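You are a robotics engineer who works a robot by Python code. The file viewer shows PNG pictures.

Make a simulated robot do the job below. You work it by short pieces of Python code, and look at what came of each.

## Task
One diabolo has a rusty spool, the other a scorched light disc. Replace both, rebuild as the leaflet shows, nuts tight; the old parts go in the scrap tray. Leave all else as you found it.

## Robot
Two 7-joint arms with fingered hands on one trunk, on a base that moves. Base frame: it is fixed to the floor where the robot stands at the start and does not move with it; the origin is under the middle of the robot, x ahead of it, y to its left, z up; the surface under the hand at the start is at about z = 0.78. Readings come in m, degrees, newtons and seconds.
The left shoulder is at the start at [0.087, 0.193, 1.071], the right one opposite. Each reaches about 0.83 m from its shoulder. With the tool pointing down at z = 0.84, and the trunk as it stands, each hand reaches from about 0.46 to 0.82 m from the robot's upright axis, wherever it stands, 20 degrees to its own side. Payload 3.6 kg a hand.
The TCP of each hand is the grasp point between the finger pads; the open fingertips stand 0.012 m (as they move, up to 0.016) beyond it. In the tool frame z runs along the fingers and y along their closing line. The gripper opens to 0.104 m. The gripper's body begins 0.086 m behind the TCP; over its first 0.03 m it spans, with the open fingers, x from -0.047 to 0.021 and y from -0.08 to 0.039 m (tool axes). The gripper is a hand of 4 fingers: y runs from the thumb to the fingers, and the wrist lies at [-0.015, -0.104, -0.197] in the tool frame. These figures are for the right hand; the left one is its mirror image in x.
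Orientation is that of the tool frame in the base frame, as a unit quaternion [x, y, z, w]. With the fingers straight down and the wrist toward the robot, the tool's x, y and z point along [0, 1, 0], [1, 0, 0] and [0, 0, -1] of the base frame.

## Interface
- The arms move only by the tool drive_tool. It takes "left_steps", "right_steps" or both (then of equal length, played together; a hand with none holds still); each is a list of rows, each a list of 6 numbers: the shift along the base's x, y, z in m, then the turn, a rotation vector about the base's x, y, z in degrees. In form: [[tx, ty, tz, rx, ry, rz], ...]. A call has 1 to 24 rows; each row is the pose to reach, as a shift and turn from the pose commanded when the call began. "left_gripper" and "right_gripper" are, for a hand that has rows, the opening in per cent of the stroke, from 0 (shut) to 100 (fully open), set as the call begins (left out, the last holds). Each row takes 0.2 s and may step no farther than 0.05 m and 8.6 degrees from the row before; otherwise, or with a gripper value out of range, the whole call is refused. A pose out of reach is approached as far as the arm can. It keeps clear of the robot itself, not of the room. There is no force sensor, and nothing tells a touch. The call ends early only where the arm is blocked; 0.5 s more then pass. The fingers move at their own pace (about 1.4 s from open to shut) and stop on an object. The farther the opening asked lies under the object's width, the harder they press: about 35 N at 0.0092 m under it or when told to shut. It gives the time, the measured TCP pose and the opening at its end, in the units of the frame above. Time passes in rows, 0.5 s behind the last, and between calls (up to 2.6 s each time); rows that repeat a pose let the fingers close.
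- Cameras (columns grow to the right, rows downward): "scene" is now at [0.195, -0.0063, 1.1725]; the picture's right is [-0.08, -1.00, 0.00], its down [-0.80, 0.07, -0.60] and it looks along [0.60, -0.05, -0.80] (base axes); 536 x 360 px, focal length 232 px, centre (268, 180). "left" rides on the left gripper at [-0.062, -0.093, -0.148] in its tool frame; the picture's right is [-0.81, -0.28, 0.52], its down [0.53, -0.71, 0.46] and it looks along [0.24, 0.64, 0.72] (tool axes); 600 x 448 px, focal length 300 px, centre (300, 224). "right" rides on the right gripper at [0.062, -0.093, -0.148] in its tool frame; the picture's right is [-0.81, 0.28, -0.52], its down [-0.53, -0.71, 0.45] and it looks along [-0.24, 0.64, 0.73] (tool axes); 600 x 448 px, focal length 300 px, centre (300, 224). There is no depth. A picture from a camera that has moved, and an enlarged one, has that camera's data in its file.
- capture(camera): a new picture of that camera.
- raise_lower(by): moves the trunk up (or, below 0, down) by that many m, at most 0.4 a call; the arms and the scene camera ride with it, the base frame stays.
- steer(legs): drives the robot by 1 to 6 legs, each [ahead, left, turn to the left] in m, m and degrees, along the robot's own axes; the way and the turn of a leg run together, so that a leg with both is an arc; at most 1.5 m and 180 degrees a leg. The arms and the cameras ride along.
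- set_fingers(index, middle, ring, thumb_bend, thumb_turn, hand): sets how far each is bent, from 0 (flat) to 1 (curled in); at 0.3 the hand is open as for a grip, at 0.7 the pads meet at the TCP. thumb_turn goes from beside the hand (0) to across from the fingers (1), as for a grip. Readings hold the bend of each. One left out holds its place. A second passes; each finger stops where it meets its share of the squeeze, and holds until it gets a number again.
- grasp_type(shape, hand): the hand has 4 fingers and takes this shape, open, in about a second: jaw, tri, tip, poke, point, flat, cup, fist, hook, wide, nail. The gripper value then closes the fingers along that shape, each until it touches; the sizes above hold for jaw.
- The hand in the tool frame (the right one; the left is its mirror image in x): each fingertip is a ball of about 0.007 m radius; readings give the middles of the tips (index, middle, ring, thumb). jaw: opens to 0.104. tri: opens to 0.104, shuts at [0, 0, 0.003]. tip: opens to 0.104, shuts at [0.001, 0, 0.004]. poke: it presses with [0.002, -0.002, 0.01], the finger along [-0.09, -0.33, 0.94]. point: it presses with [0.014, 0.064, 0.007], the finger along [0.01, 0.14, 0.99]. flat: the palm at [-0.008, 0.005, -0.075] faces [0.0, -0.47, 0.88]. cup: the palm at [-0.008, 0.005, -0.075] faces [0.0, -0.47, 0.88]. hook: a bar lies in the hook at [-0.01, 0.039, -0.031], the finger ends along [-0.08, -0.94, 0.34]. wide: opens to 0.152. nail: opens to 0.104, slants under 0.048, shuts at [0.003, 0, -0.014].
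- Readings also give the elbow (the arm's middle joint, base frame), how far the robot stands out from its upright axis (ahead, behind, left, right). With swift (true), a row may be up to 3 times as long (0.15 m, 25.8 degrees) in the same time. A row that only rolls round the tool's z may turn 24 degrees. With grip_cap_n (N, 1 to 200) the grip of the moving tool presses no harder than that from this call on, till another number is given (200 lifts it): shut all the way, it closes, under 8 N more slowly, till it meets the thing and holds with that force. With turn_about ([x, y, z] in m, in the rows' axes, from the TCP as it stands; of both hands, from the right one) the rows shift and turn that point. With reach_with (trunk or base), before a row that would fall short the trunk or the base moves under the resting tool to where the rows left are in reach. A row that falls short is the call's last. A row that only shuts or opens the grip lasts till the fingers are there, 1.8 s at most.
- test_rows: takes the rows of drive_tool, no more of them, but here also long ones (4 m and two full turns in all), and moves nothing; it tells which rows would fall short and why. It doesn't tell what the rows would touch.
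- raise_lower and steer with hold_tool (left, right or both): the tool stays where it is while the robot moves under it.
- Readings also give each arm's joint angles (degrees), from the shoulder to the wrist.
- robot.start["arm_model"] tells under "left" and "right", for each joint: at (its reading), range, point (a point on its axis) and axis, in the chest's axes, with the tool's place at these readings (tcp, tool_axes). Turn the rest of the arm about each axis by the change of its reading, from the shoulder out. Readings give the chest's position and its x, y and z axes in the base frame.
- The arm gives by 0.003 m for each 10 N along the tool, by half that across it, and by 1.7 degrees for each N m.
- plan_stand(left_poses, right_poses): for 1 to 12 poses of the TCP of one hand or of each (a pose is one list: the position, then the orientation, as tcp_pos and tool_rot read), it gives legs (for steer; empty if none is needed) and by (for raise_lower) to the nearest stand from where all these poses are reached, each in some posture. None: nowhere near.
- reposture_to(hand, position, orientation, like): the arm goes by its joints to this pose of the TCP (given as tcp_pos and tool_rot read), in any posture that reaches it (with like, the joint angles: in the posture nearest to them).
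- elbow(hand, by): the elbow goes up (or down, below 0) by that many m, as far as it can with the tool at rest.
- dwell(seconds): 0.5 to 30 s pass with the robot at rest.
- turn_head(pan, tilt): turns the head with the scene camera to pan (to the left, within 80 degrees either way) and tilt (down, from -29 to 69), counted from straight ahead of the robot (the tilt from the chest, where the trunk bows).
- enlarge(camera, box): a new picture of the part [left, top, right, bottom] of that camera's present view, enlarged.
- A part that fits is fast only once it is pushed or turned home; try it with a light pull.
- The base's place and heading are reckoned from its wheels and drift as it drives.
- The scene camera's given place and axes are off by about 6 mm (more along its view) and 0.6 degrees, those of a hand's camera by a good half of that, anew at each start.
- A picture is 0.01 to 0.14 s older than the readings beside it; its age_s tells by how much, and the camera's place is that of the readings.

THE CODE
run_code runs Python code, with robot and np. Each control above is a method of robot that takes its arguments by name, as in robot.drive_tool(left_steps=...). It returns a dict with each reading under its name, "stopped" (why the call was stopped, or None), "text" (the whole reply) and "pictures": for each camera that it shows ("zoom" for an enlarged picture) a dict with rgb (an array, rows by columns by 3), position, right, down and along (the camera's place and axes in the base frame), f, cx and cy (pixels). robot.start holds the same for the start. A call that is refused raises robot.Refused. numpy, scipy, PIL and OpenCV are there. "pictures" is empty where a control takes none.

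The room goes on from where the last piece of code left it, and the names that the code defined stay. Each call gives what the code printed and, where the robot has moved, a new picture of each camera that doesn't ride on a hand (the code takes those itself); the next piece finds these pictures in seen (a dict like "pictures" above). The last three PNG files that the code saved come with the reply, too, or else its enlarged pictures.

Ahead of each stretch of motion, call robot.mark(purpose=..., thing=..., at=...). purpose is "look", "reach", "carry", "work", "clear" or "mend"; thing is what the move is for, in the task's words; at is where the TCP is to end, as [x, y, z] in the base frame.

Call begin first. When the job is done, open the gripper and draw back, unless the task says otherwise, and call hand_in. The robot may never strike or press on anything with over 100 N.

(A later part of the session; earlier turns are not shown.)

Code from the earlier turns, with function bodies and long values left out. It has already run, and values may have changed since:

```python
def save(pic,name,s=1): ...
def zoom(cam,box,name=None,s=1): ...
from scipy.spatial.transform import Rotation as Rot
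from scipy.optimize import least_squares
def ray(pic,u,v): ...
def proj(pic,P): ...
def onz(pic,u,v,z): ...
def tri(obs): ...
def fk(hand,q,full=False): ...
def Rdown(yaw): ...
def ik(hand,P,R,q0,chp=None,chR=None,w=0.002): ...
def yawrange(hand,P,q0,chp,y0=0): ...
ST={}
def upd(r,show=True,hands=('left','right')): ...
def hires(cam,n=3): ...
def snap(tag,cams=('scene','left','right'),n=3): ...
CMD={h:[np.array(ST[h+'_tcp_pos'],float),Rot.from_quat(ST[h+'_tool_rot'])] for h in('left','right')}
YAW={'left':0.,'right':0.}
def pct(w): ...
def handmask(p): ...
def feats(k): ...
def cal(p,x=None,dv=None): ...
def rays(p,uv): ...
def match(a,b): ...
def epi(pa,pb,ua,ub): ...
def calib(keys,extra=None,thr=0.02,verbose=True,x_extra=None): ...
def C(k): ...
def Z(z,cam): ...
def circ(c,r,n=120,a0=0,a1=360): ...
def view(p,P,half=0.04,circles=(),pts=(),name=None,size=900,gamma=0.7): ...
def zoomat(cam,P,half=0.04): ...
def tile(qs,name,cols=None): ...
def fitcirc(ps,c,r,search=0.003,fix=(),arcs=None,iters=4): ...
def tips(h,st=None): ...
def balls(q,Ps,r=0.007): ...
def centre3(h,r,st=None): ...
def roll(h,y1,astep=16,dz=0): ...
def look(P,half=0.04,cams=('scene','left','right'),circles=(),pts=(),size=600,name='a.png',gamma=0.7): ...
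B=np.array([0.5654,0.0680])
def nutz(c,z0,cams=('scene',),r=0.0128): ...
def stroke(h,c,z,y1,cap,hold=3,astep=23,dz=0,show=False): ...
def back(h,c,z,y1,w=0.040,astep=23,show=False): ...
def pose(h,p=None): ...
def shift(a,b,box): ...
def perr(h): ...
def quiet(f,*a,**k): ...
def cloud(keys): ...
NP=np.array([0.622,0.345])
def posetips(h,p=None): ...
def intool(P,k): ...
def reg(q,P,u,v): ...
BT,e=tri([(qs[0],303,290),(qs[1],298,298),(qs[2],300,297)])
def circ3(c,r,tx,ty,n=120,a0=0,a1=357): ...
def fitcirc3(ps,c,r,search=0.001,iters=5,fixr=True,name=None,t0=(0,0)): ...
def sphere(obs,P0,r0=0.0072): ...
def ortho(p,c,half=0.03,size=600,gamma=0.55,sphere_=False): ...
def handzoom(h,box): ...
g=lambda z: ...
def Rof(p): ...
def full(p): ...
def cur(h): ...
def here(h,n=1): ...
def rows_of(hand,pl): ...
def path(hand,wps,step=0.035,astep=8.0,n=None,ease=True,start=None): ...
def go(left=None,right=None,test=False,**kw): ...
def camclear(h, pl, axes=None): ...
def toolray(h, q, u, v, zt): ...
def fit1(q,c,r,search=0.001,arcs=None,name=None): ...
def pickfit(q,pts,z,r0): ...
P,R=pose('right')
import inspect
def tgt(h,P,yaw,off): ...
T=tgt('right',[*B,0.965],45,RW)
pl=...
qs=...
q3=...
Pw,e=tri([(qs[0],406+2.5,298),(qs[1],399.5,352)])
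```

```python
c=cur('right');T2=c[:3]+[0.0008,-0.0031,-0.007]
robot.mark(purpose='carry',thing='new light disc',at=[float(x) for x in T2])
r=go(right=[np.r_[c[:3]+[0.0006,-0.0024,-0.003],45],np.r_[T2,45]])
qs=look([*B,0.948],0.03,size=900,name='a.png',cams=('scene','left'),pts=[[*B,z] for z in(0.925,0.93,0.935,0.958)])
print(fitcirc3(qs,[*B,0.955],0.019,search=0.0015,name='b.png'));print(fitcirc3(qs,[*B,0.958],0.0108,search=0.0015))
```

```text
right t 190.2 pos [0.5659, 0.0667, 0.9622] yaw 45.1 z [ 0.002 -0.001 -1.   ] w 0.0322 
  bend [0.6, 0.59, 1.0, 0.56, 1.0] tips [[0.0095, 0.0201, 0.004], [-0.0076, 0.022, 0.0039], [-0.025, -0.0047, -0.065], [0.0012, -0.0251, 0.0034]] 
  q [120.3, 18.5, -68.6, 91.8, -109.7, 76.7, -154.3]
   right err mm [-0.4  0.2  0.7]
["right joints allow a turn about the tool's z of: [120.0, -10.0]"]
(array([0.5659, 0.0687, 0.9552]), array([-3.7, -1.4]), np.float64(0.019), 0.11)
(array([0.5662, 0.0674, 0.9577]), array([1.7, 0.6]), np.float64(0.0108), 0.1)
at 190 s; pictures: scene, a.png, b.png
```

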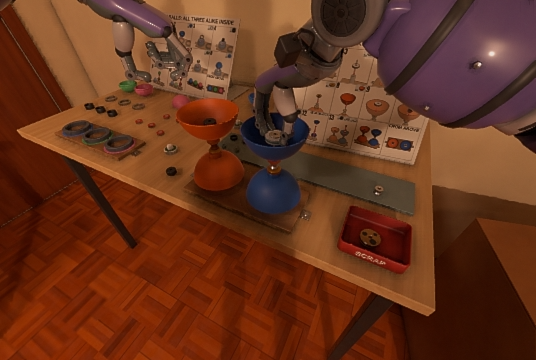

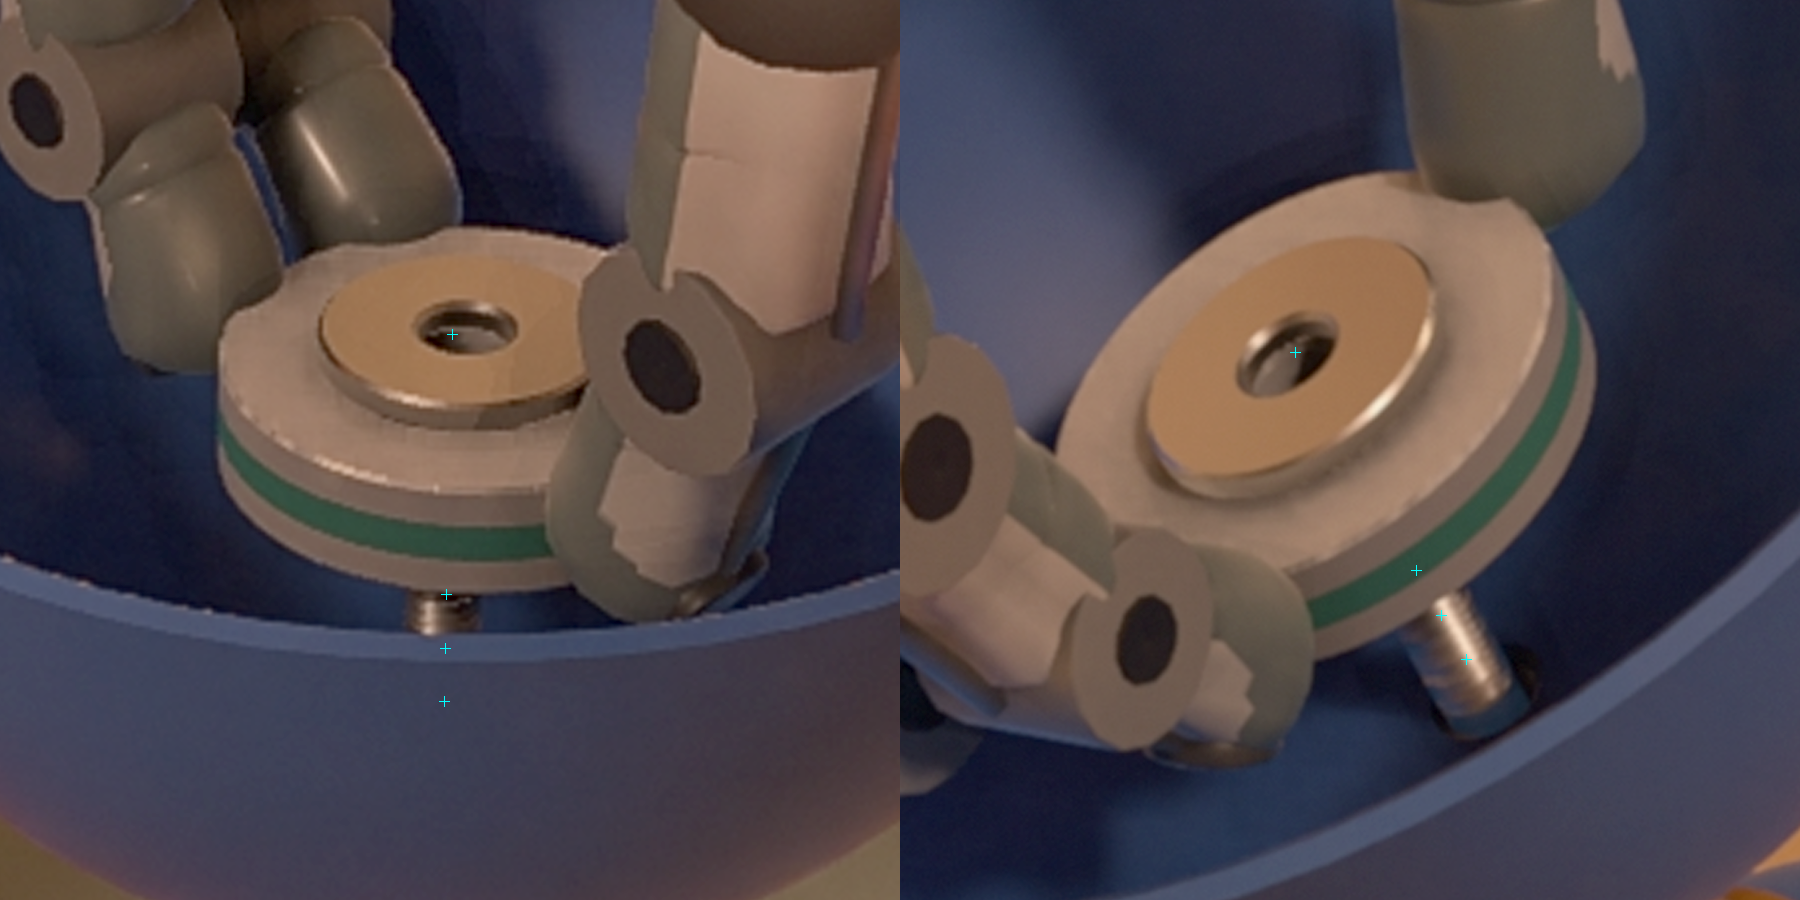

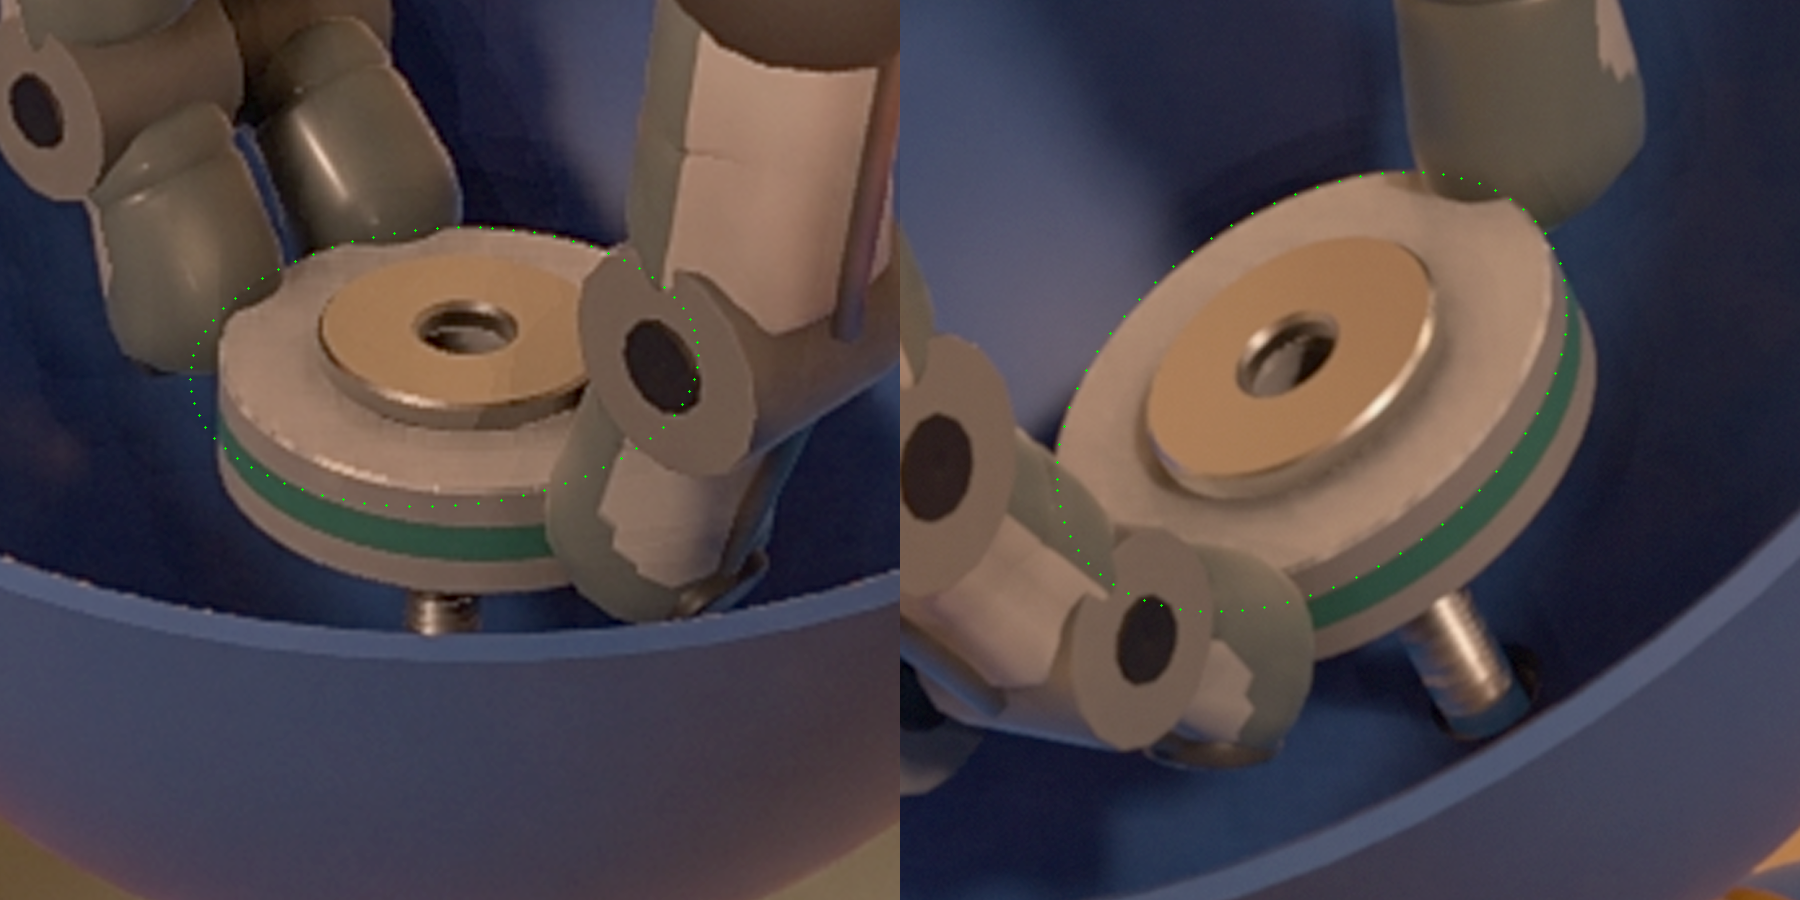

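```python
c=cur('right');T2=c[:3]+[-0.0005,0.001,-0.0025]
r=go(right=[np.r_[T2,45]],show=False)
qs=look([*B,0.948],0.03,size=900,name='a.png',cams=('scene','left'),pts=[[*B,z] for z in(0.925,0.93,0.9555)])
print(fitcirc3(qs,[*B,0.9555],0.0108,search=0.001))
```

```text
["right joints allow a turn about the tool's z of: [120.0, -10.0]"]
(array([0.5663, 0.0674, 0.955 ]), array([1.7, 1.2]), np.float64(0.0108), 0.07)
at 191 s; pictures: scene, a.png
```

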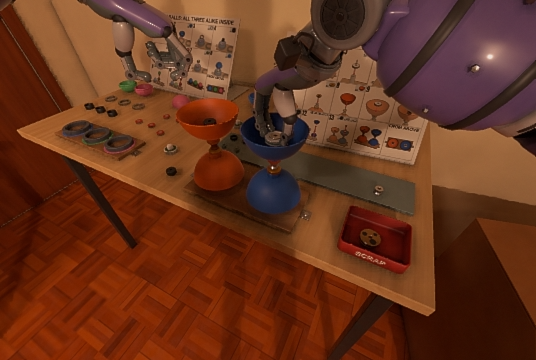

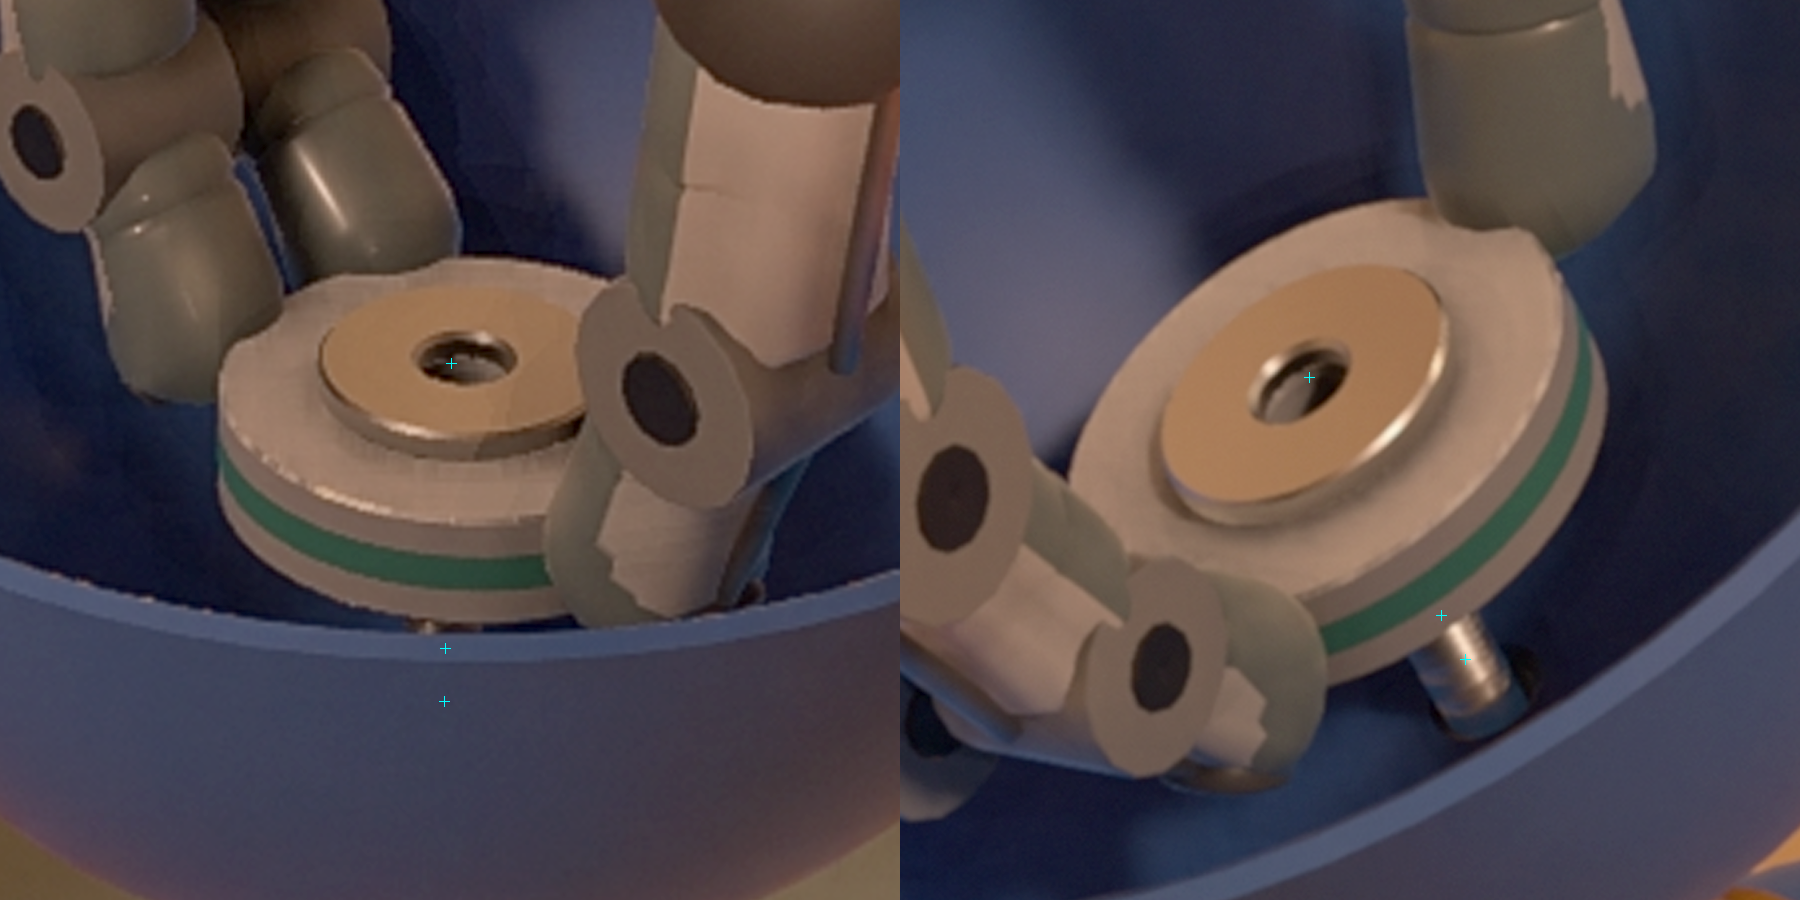

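```python
c=cur('right');T2=c[:3]+[-0.0004,0.0009,-0.002]
r=go(right=[np.r_[T2+[0,0,0.0015],45],np.r_[T2,45]],show=False)
print(ST['right_tcp_pos'],ST['right_fingertips'])
qs=look([*B,0.948],0.03,size=900,name='a.png',cams=('scene','left'),pts=[[*B,z] for z in(0.925,0.93,0.9535)])
print(fitcirc3(qs,[*B,0.9535],0.0108,search=0.001))
```

```text
["right joints allow a turn about the tool's z of: [120.0, -10.0]"]
[0.5648, 0.0676, 0.9564] [[0.0095, 0.0201, 0.004], [-0.0076, 0.022, 0.0039], [-0.025, -0.0047, -0.065], [0.0012, -0.0251, 0.0034]]
(array([0.5649, 0.0682, 0.9537]), array([-5.7, -8.2]), np.float64(0.0108), 0.09)
at 191 s; pictures: scene, a.png
```

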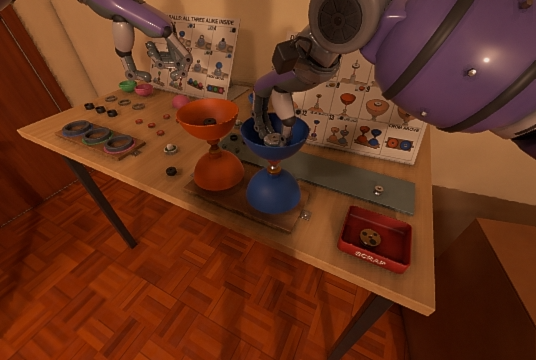

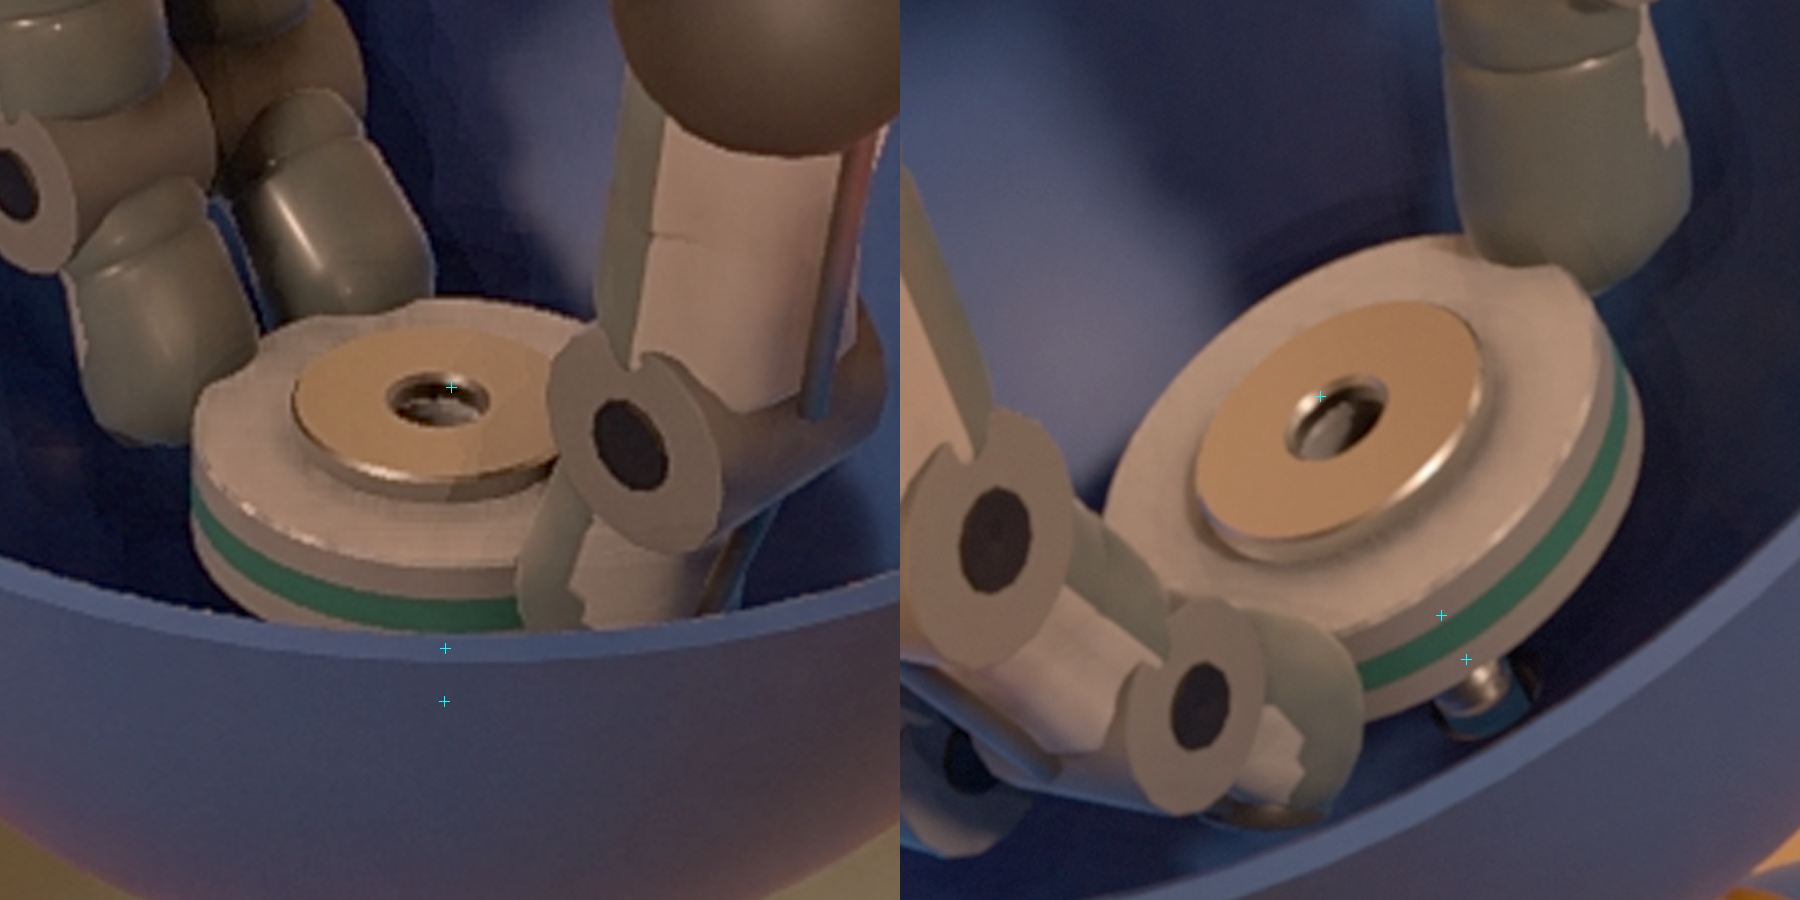

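```python
c=cur('right');T2=np.r_[c[0]+0.0002,c[1]-0.0003,0.9475]
robot.mark(purpose='carry',thing='new light disc',at=[float(x) for x in T2])
r=go(right=[np.r_[T2[:2],z,45] for z in (0.9545,0.952,0.9495,0.9475)],show=False)
print(ST['right_tcp_pos'],ST['right_fingertips'])
qs=look([*B,0.955],0.065,size=600,name='a.png',pts=[BT],circles=[([*B,0.9706],0.0599)])
q2=look([*B,0.942],0.025,size=600,name='b.png',pts=[BT])
```

```text
["right joints allow a turn about the tool's z of: [120.0, -10.0]"]
[0.5667, 0.0681, 0.9469] [[0.0083, 0.0171, 0.0023], [-0.0096, 0.0183, 0.0031], [-0.025, -0.0047, -0.065], [0.0009, -0.0189, 0.0013]]
at 194 s; pictures: scene, a.png, b.png
```

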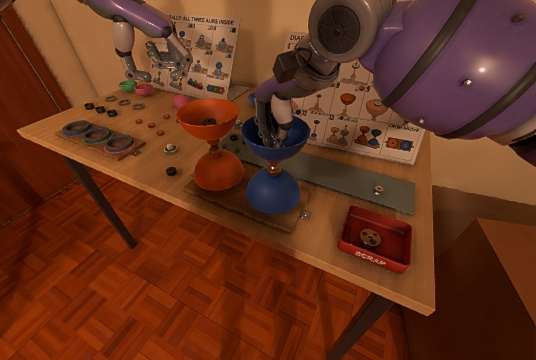

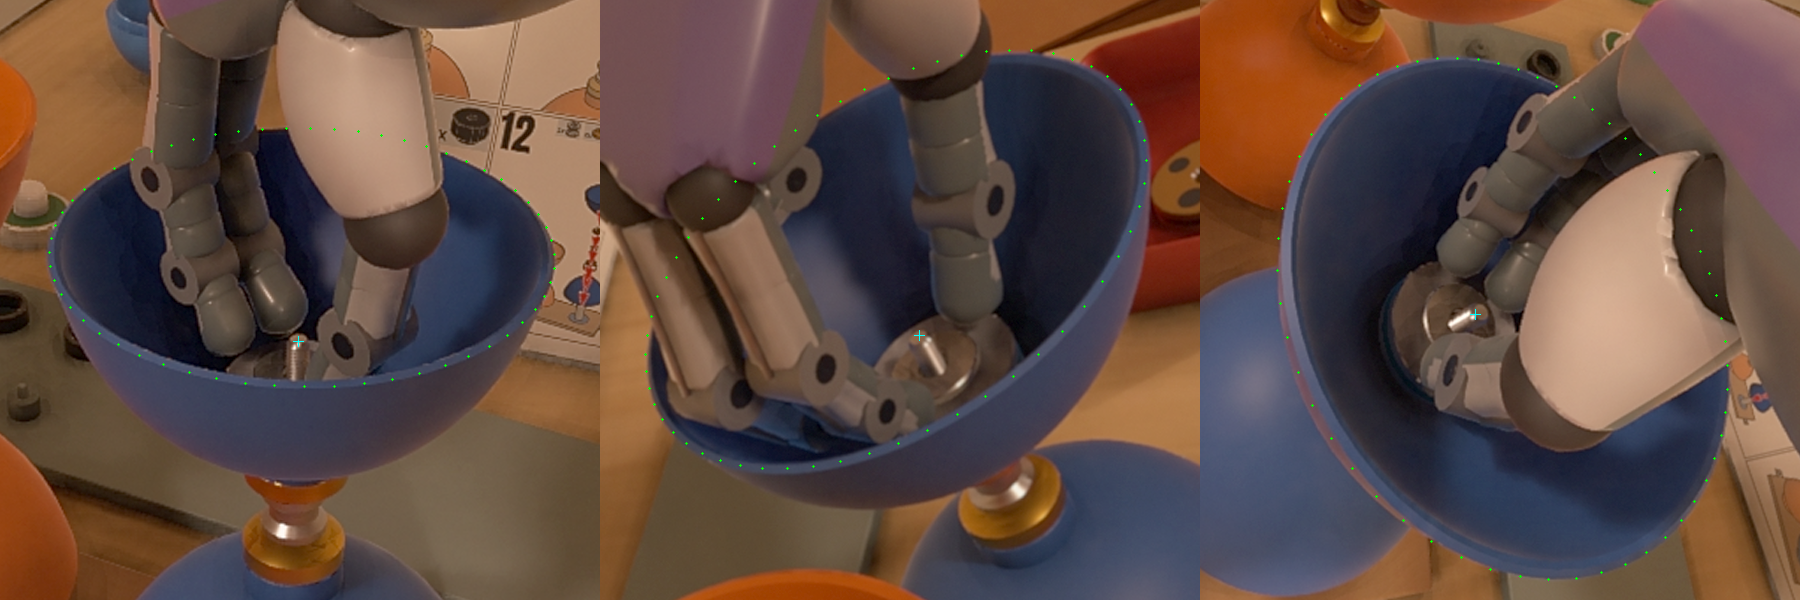

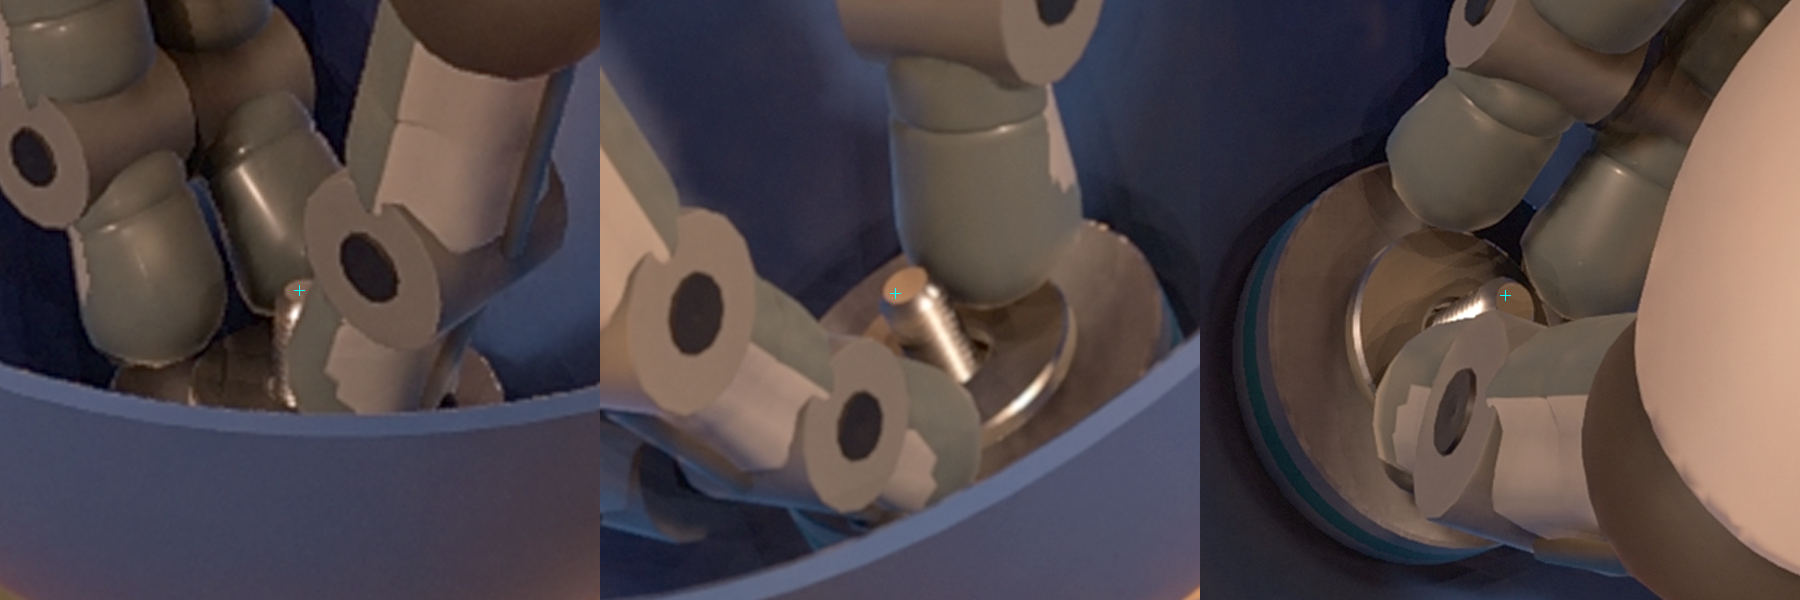

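```python
RWAIT=(0.555,-0.205,1.03)
robot.mark(purpose='clear',thing='new light disc',at=list(RWAIT))
c=cur('right')
pl=[c,np.r_[c[:2],0.953,45]]+path('right',[((c[0],c[1],0.995),45),((0.563,0.03,1.022),49),(RWAIT,70)],start=np.r_[c[:2],0.953,45],step=0.035)
r=go(right=pl,rg=pct(0.030),show=False)
print(ST['right_tcp_pos'],ST['right_fingertips'])
qs=look([*B,0.955],0.065,size=600,name='a.png',pts=[BT],circles=[([*B,0.9706],0.0599)])
q2=look([*B,0.935],0.025,size=600,name='b.png',pts=[BT],circles=[([*B,0.9305],0.019),([*B,0.933],0.0108)])
```

```text
right err mm [  6.2 176.4  -6.9]
['right hand out of reach, approached as far as the arm can: row 8 (row 8: joint 7 at its end (1 is at the shoulder); short by 0.031 m and 3.0 degrees)', "right joints allow a turn about the tool's z of: [160.0, 0.0]"]
[0.5612, -0.0286, 1.0231] [[0.0091, 0.0217, 0.0036], [-0.0074, 0.0223, 0.004], [-0.0259, -0.0071, -0.0561], [0.0, -0.0236, 0.003]]
at 196 s; pictures: scene, a.png, b.png
```

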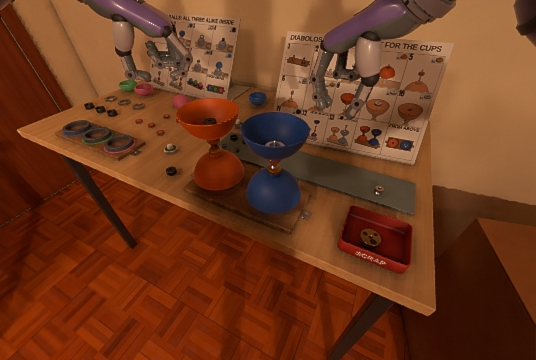

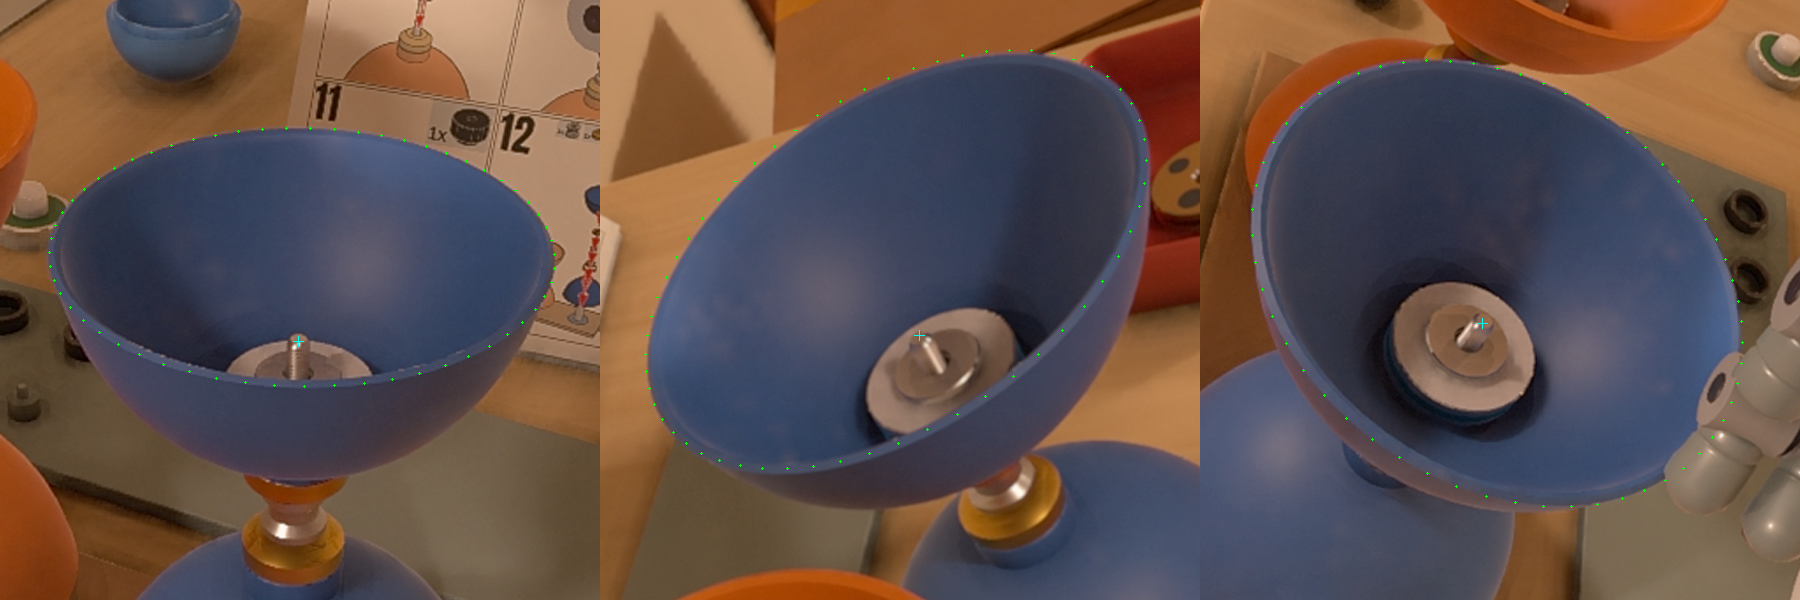

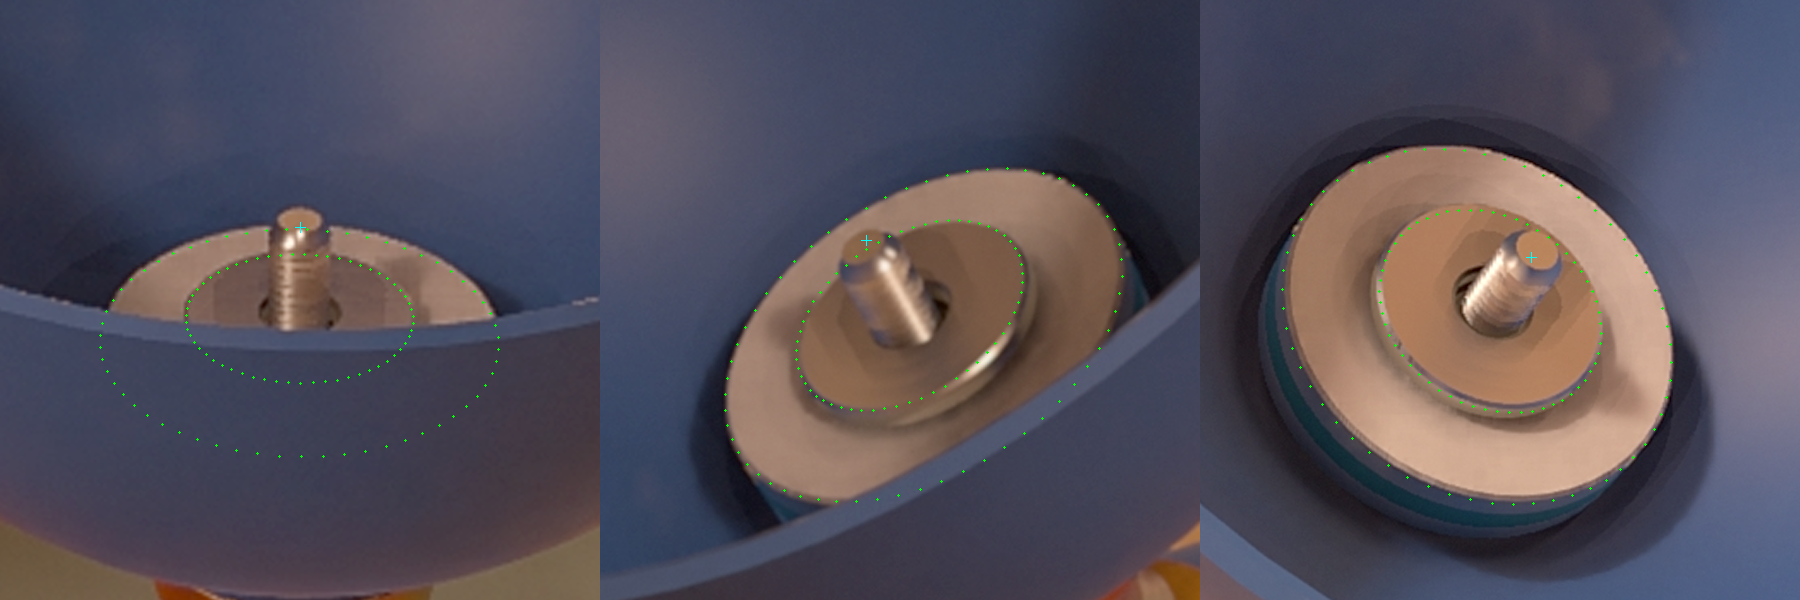

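```python
print(np.round(pl,4))
print(robot.test_rows(right_steps=[[0,0,0,0,0,0]])['text'])
print(ST['right_tcp_pos'],ST['right_tool_rot'],ST['right_joint angles'],ST['right_elbow'])
R=Rot.from_quat(ST['right_tool_rot']).as_matrix();print(R,np.degrees(np.arctan2(R[1,1],R[0,1])))
print(posetips('right'),pose('right'))
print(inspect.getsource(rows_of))
print([ (j['range']) for j in robot.start['arm_model']['right']['joints']] if 'joints' in robot.start['arm_model']['right'] else robot.start['arm_model']['right'])
```

```text
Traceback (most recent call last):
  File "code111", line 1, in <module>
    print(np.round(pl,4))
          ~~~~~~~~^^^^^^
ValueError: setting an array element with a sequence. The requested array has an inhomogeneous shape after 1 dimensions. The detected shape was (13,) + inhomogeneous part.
at 196 s; pictures: none, as the robot has not moved
```

```python
print(np.round([full(p) for p in pl],4))
print(robot.test_rows(right_steps=[[0,0,0,0,0,0]])['text'])
print(ST['right_tcp_pos'],ST['right_tool_rot'],ST['right_joint angles'],ST['right_elbow'])
R=Rot.from_quat(ST['right_tool_rot']).as_matrix();print(R,np.degrees(np.arctan2(R[1,1],R[0,1])))
print(posetips('right'),pose('right'))
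print(robot.start['arm_model']['right'])
```

```text
[[ 0.5656  0.0681  0.9475 45.      0.      0.    ]
 [ 0.5656  0.0681  0.953  45.      0.      0.    ]
 [ 0.5656  0.0681  0.9692 45.      0.      0.    ]
 [ 0.5652  0.0627  0.9988 45.565   0.      0.    ]
 [ 0.5634  0.0363  1.0175 48.3351  0.      0.    ]
 [ 0.5622  0.0054  1.0228 51.1982  0.      0.    ]
 [ 0.5611 -0.027   1.0239 54.0908  0.      0.    ]
 [ 0.56   -0.0593  1.025  56.9834  0.      0.    ]
 [ 0.5589 -0.0917  1.0261 59.876   0.      0.    ]
 [ 0.5578 -0.1241  1.0272 62.7686  0.      0.    ]
 [ 0.5567 -0.1564  1.0283 65.6611  0.      0.    ]
 [ 0.5556 -0.1888  1.0294 68.5537  0.      0.    ]
 [ 0.555  -0.205   1.03   70.      0.      0.    ]]
every row is in reach
right fingertips at the last pose, as now bent (base frame): [[0.567, -0.006, 1.019], [0.581, -0.016, 1.019], [0.577, -0.049, 1.079], [0.548, -0.047, 1.02]]
[0.5612, -0.0286, 1.0231] [0.311, 0.95, 0.001, 0.002] [126.2, 32.3, -64.9, 93.3, -91.8, 79.2, -172.2] [0.3636, -0.3352, 1.0909]
[[-0.8064  0.5914  0.0044]
 [ 0.5914  0.8064  0.0007]
 [-0.0032  0.0031 -1.    ]] 53.74666165046222
[[ 0.5654 -0.0044  1.0188]
 [ 0.579  -0.0136  1.0184]
 [ 0.5764 -0.0484  1.0785]
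 [ 0.5459 -0.0463  1.0193]] (array([ 0.5599, -0.0272,  1.0223]), array([[-0.8059,  0.592 ,  0.0027],
       [ 0.592 ,  0.8059,  0.0016],
       [-0.0012,  0.0028, -1.    ]]))
{'at': [134.14, 31.49, -57.41, 95.16, -112.45, 108.2, -126.64], 'range': [[-66.0, 170.0], [-23.0, 147.0], [-147.0, 147.0], [2.0, 144.0], [-164.0, 164.0], [-115.0, 115.0], [-172.0, 172.0]], 'point': [[0.02, -0.1246, 0.0], [0.02, -0.1926, 0.0], [0.0773, -0.2415, 0.0556], [0.2092, -0.3346, 0.2055], [0.2163, -0.2777, 0.2832], [0.194, -0.1283, 0.408], [0.2461, -0.1283, 0.3903]], 'axis': [[0.0, -1.0, 0.0], [0.6964, 0.0, -0.7176], [0.6119, -0.5224, 0.5938], [-0.7887, -0.4593, 0.4087], [-0.114, 0.7625, 0.6369], [-0.2572, 0.5966, -0.7603], [0.9472, -0.0001, -0.3205]], 'slides': [False, False, False, False, False, False, False], 'tcp': [0.3914, -0.1134, 0.3039], 'tool_axes': [[0.0, 1.0, -0.0003], [0.826, 0.0002, 0.5636], [0.5636, -0.0003, -0.826]]}
at 196 s; pictures: scene
```

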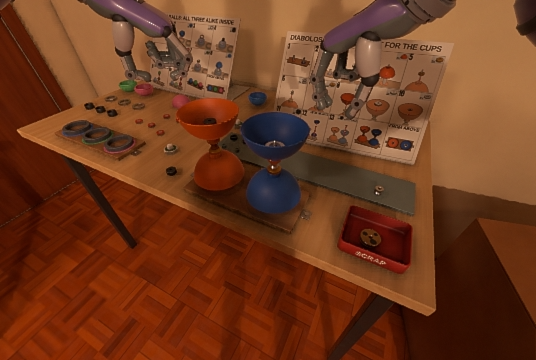

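```python
import re,json
def resync(h):
    tips=np.array(ST[h+'_fingertips']);est=[]
    for s in np.linspace(0,0.0009,5):
        t=robot.test_rows(**{h+'_steps':[[s,s,s,0,0,0]]})['text']
        est.append(np.array(json.loads(re.search(r'\(base frame\): (\[\[.*\]\])',t).group(1)))-s)
    E=np.mean(est,0)
    f=lambda x:((x[:3]+tips@Rdown(x[3]).T)-E).ravel()*1e3
    s=least_squares(f,np.r_[ST[h+'_tcp_pos'],54.],x_scale=[.001]*3+[1]);return s.x,abs(s.fun).max()
x,e=resync('right');print(x,e)
CMD['right'][0]=x[:3].copy();YAW['right']=53.8
qs=look([*NP[:2],0.787],0.03,cams=('scene','left'),size=700,name='a.png',circles=[([*NP[:2],0.792],0.0128)])
print(NP, fitcirc(qs,[*NP[:2],0.792],0.0128,search=0.002,fix=(3,)))
for tgt_,yw in(((0.60,-0.19,1.0),20),((0.60,-0.19,1.0),35)):
    go(right=path('right',[(tgt_,yw)]),test=True)
```

```text
[ 0.5613 -0.0286  1.023  52.9717] 0.6944270311909362
[0.622 0.345] (array([0.6214, 0.3449, 0.7913, 0.0128]), np.float64(0.16038353886929332))
every row is in reach
right fingertips at the last pose, as now bent (base frame): [[0.617, -0.174, 0.996], [0.623, -0.19, 0.996], [0.602, -0.216, 1.056], [0.578, -0.198, 0.997]]
right hand would fall short: row 5, 6 (row 5: joint 7 at its end (1 is at the shoulder); short by 0.029 m and 3.0 degrees; another posture of the arm reaches the last pose; with reach_with the robot looks for a place from which the rows are in reach)
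right fingertips at the last pose, as now bent (base frame): [[0.613, -0.17, 0.996], [0.622, -0.184, 0.996], [0.608, -0.215, 1.056], [0.581, -0.203, 0.997]]
at 196 s; pictures: scene, a.png
```

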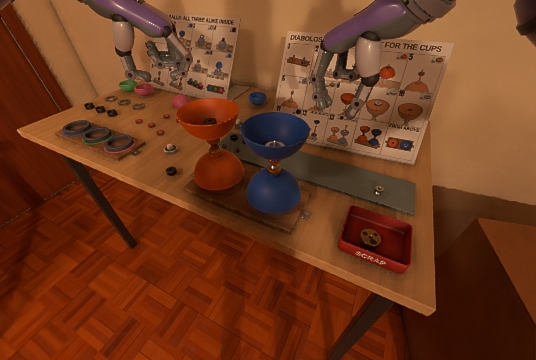

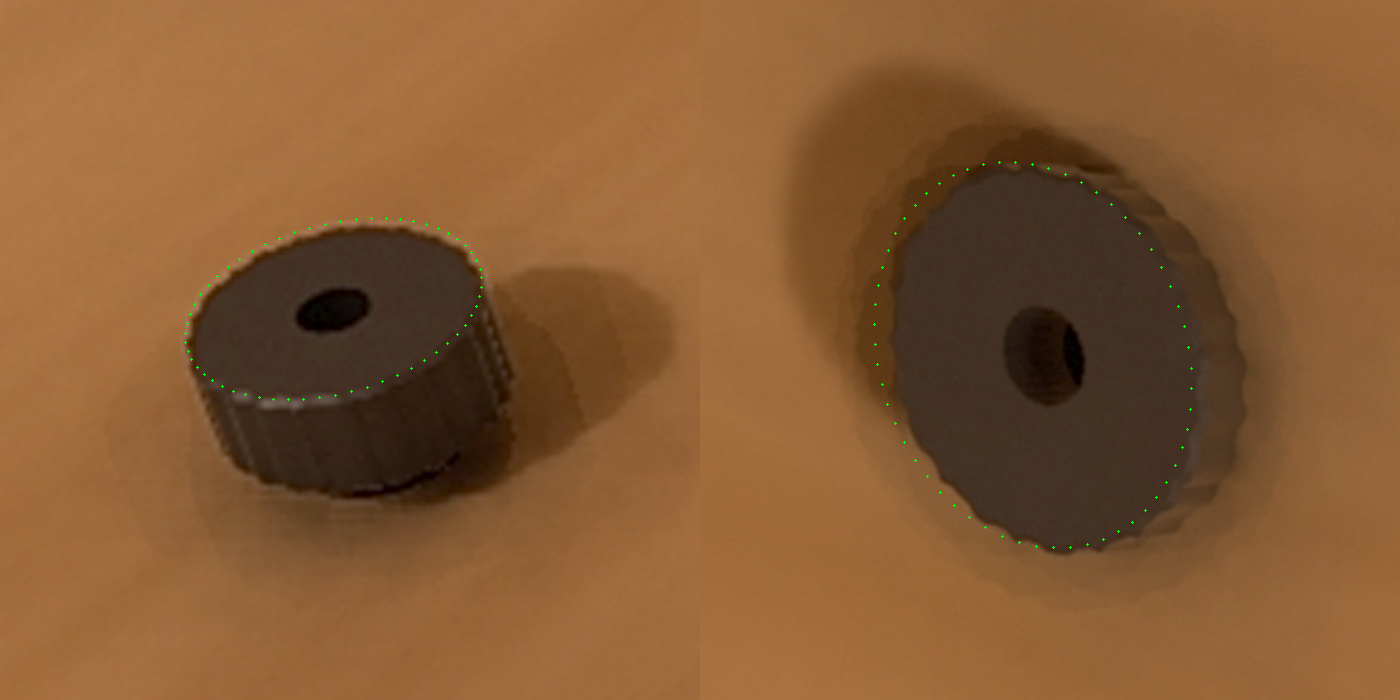

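```python
NP=np.array([0.6214,0.3449])
robot.mark(purpose='reach',thing='nut of the blue diabolo',at=[*NP,0.7915])
upd(robot.grasp_type(shape='tri',hand='left'),show=False)
pL=path('left',[((0.608,0.325,1.005),-66),((0.619,0.343,0.94),-62),((*NP,0.86),-60),((*NP,0.815),-60)],step=0.035)
pR=path('right',[((0.60,-0.19,1.0),18)],n=len(pL))
print(camclear('left',pL))
r=go(left=pL,right=pR,lg=pct(0.042),show=False)
print(ST['left_tcp_pos'],ST['right_tcp_pos'],ST['left_fingertips'],perr('left'))
qs=look([*NP,0.80],0.04,cams=('scene','left'),size=800,name='a.png',circles=[([*NP,0.7915],0.0128)],pts=[[*NP,0.808]])
print(fitcirc(qs,[*NP,0.792],0.0128,search=0.002,fix=(3,)))
```

```text
0.097
   left err mm [-0.1 -0.5  2. ]
   right err mm [-0.3 -2.5 -0.8]
["left joints allow a turn about the tool's z of: [20.0, -190.0]", "right joints allow a turn about the tool's z of: [140.0, -10.0]"]
[0.6213, 0.3444, 0.817] [0.5997, -0.1925, 0.9992] [[-0.0097, 0.0281, 0.0035], [0.009, 0.028, 0.0036], [0.0245, -0.0067, -0.0549], [-0.0007, -0.0291, 0.0035]] (array([-0.1,  0.9,  0.6]), array([-0.0012, -0.004 , -1.    ]))
(array([0.6216, 0.3443, 0.7917, 0.0128]), np.float64(0.23375617455434164))
at 199 s; pictures: scene, a.png
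```

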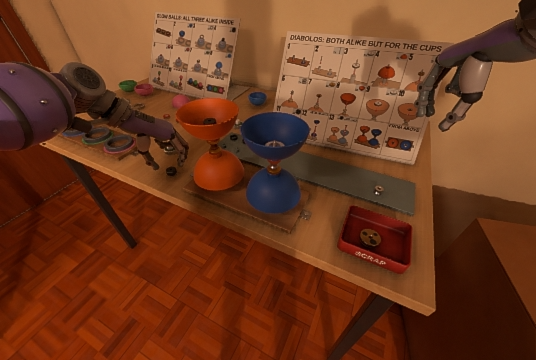

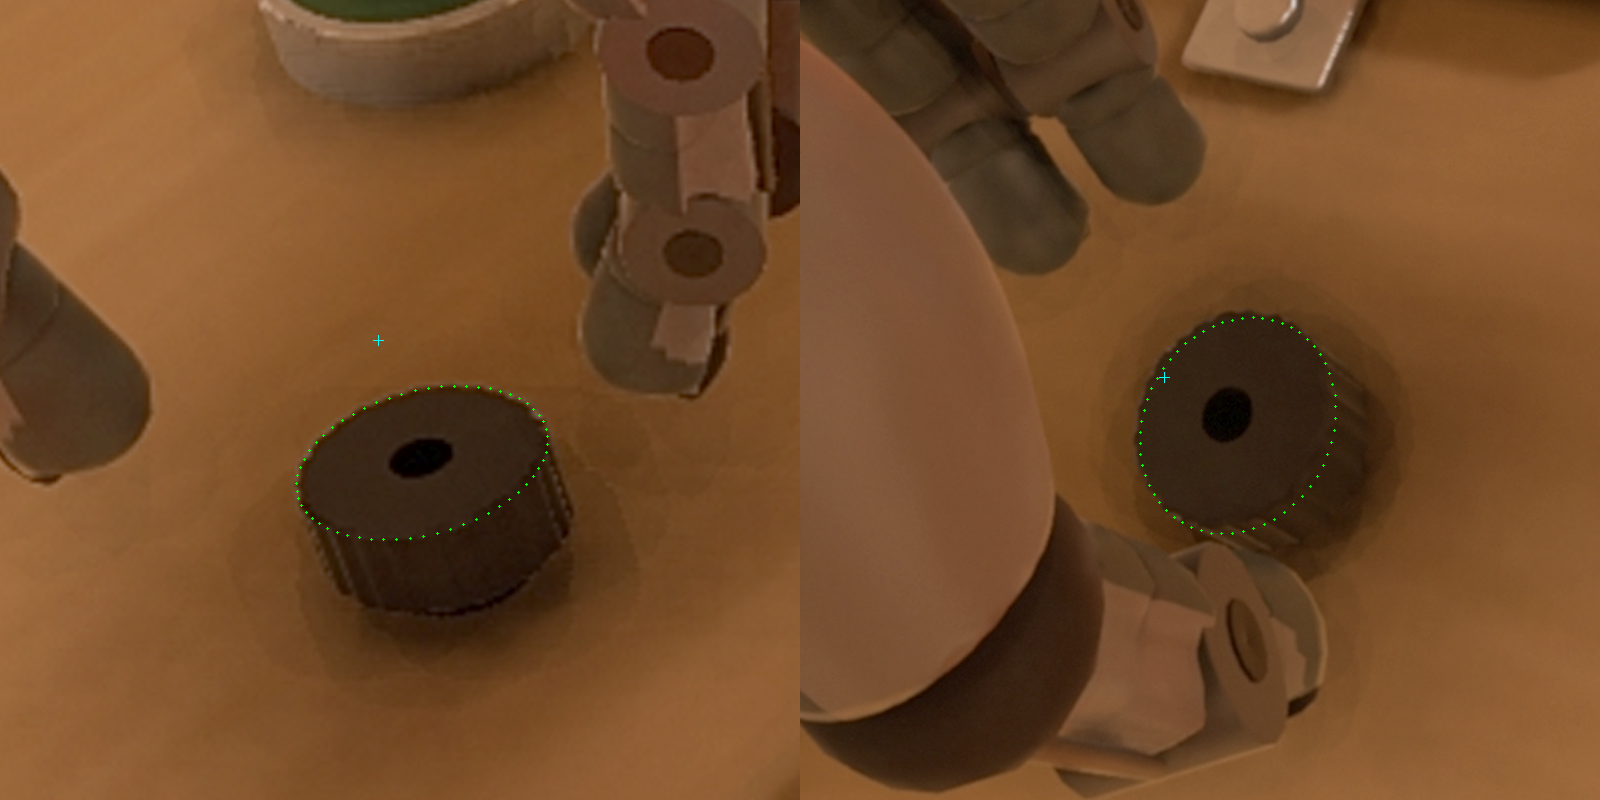

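```python
c=np.array([0.6214,0.3442])
r=go(left=[np.r_[c,z,-60] for z in(0.803,0.794,0.7905)],show=False)
print(ST['left_tcp_pos'])
r=go(left=[np.r_[c,0.7905,-60]]*2,lg=0,cap=10,show=False)
print(ST['left_tcp_pos'],ST['left_gripper_width'],ST['left_fingertips'],perr('left'))
qs=look([*NP,0.79],0.03,cams=('scene','left'),size=800,name='a.png',circles=[([*NP,0.7915],0.0128)])
```

```text
left err mm [ 0.4 -1.2  1.9]
["left joints allow a turn about the tool's z of: [20.0, -190.0]"]
[0.6218, 0.343, 0.7924]
   left err mm [ 0.3 -1.4  2. ]
["left joints allow a turn about the tool's z of: [20.0, -190.0]"]
[0.6217, 0.3428, 0.7925] 0.0192 [[-0.009, 0.0152, 0.0041], [0.0089, 0.0159, 0.0036], [0.0247, -0.0076, -0.0615], [-0.0006, -0.0175, 0.0029]] (array([0.2, 0.1, 0.6]), array([-0.0002, -0.0051, -1.    ]))
at 202 s; pictures: scene, a.png
```

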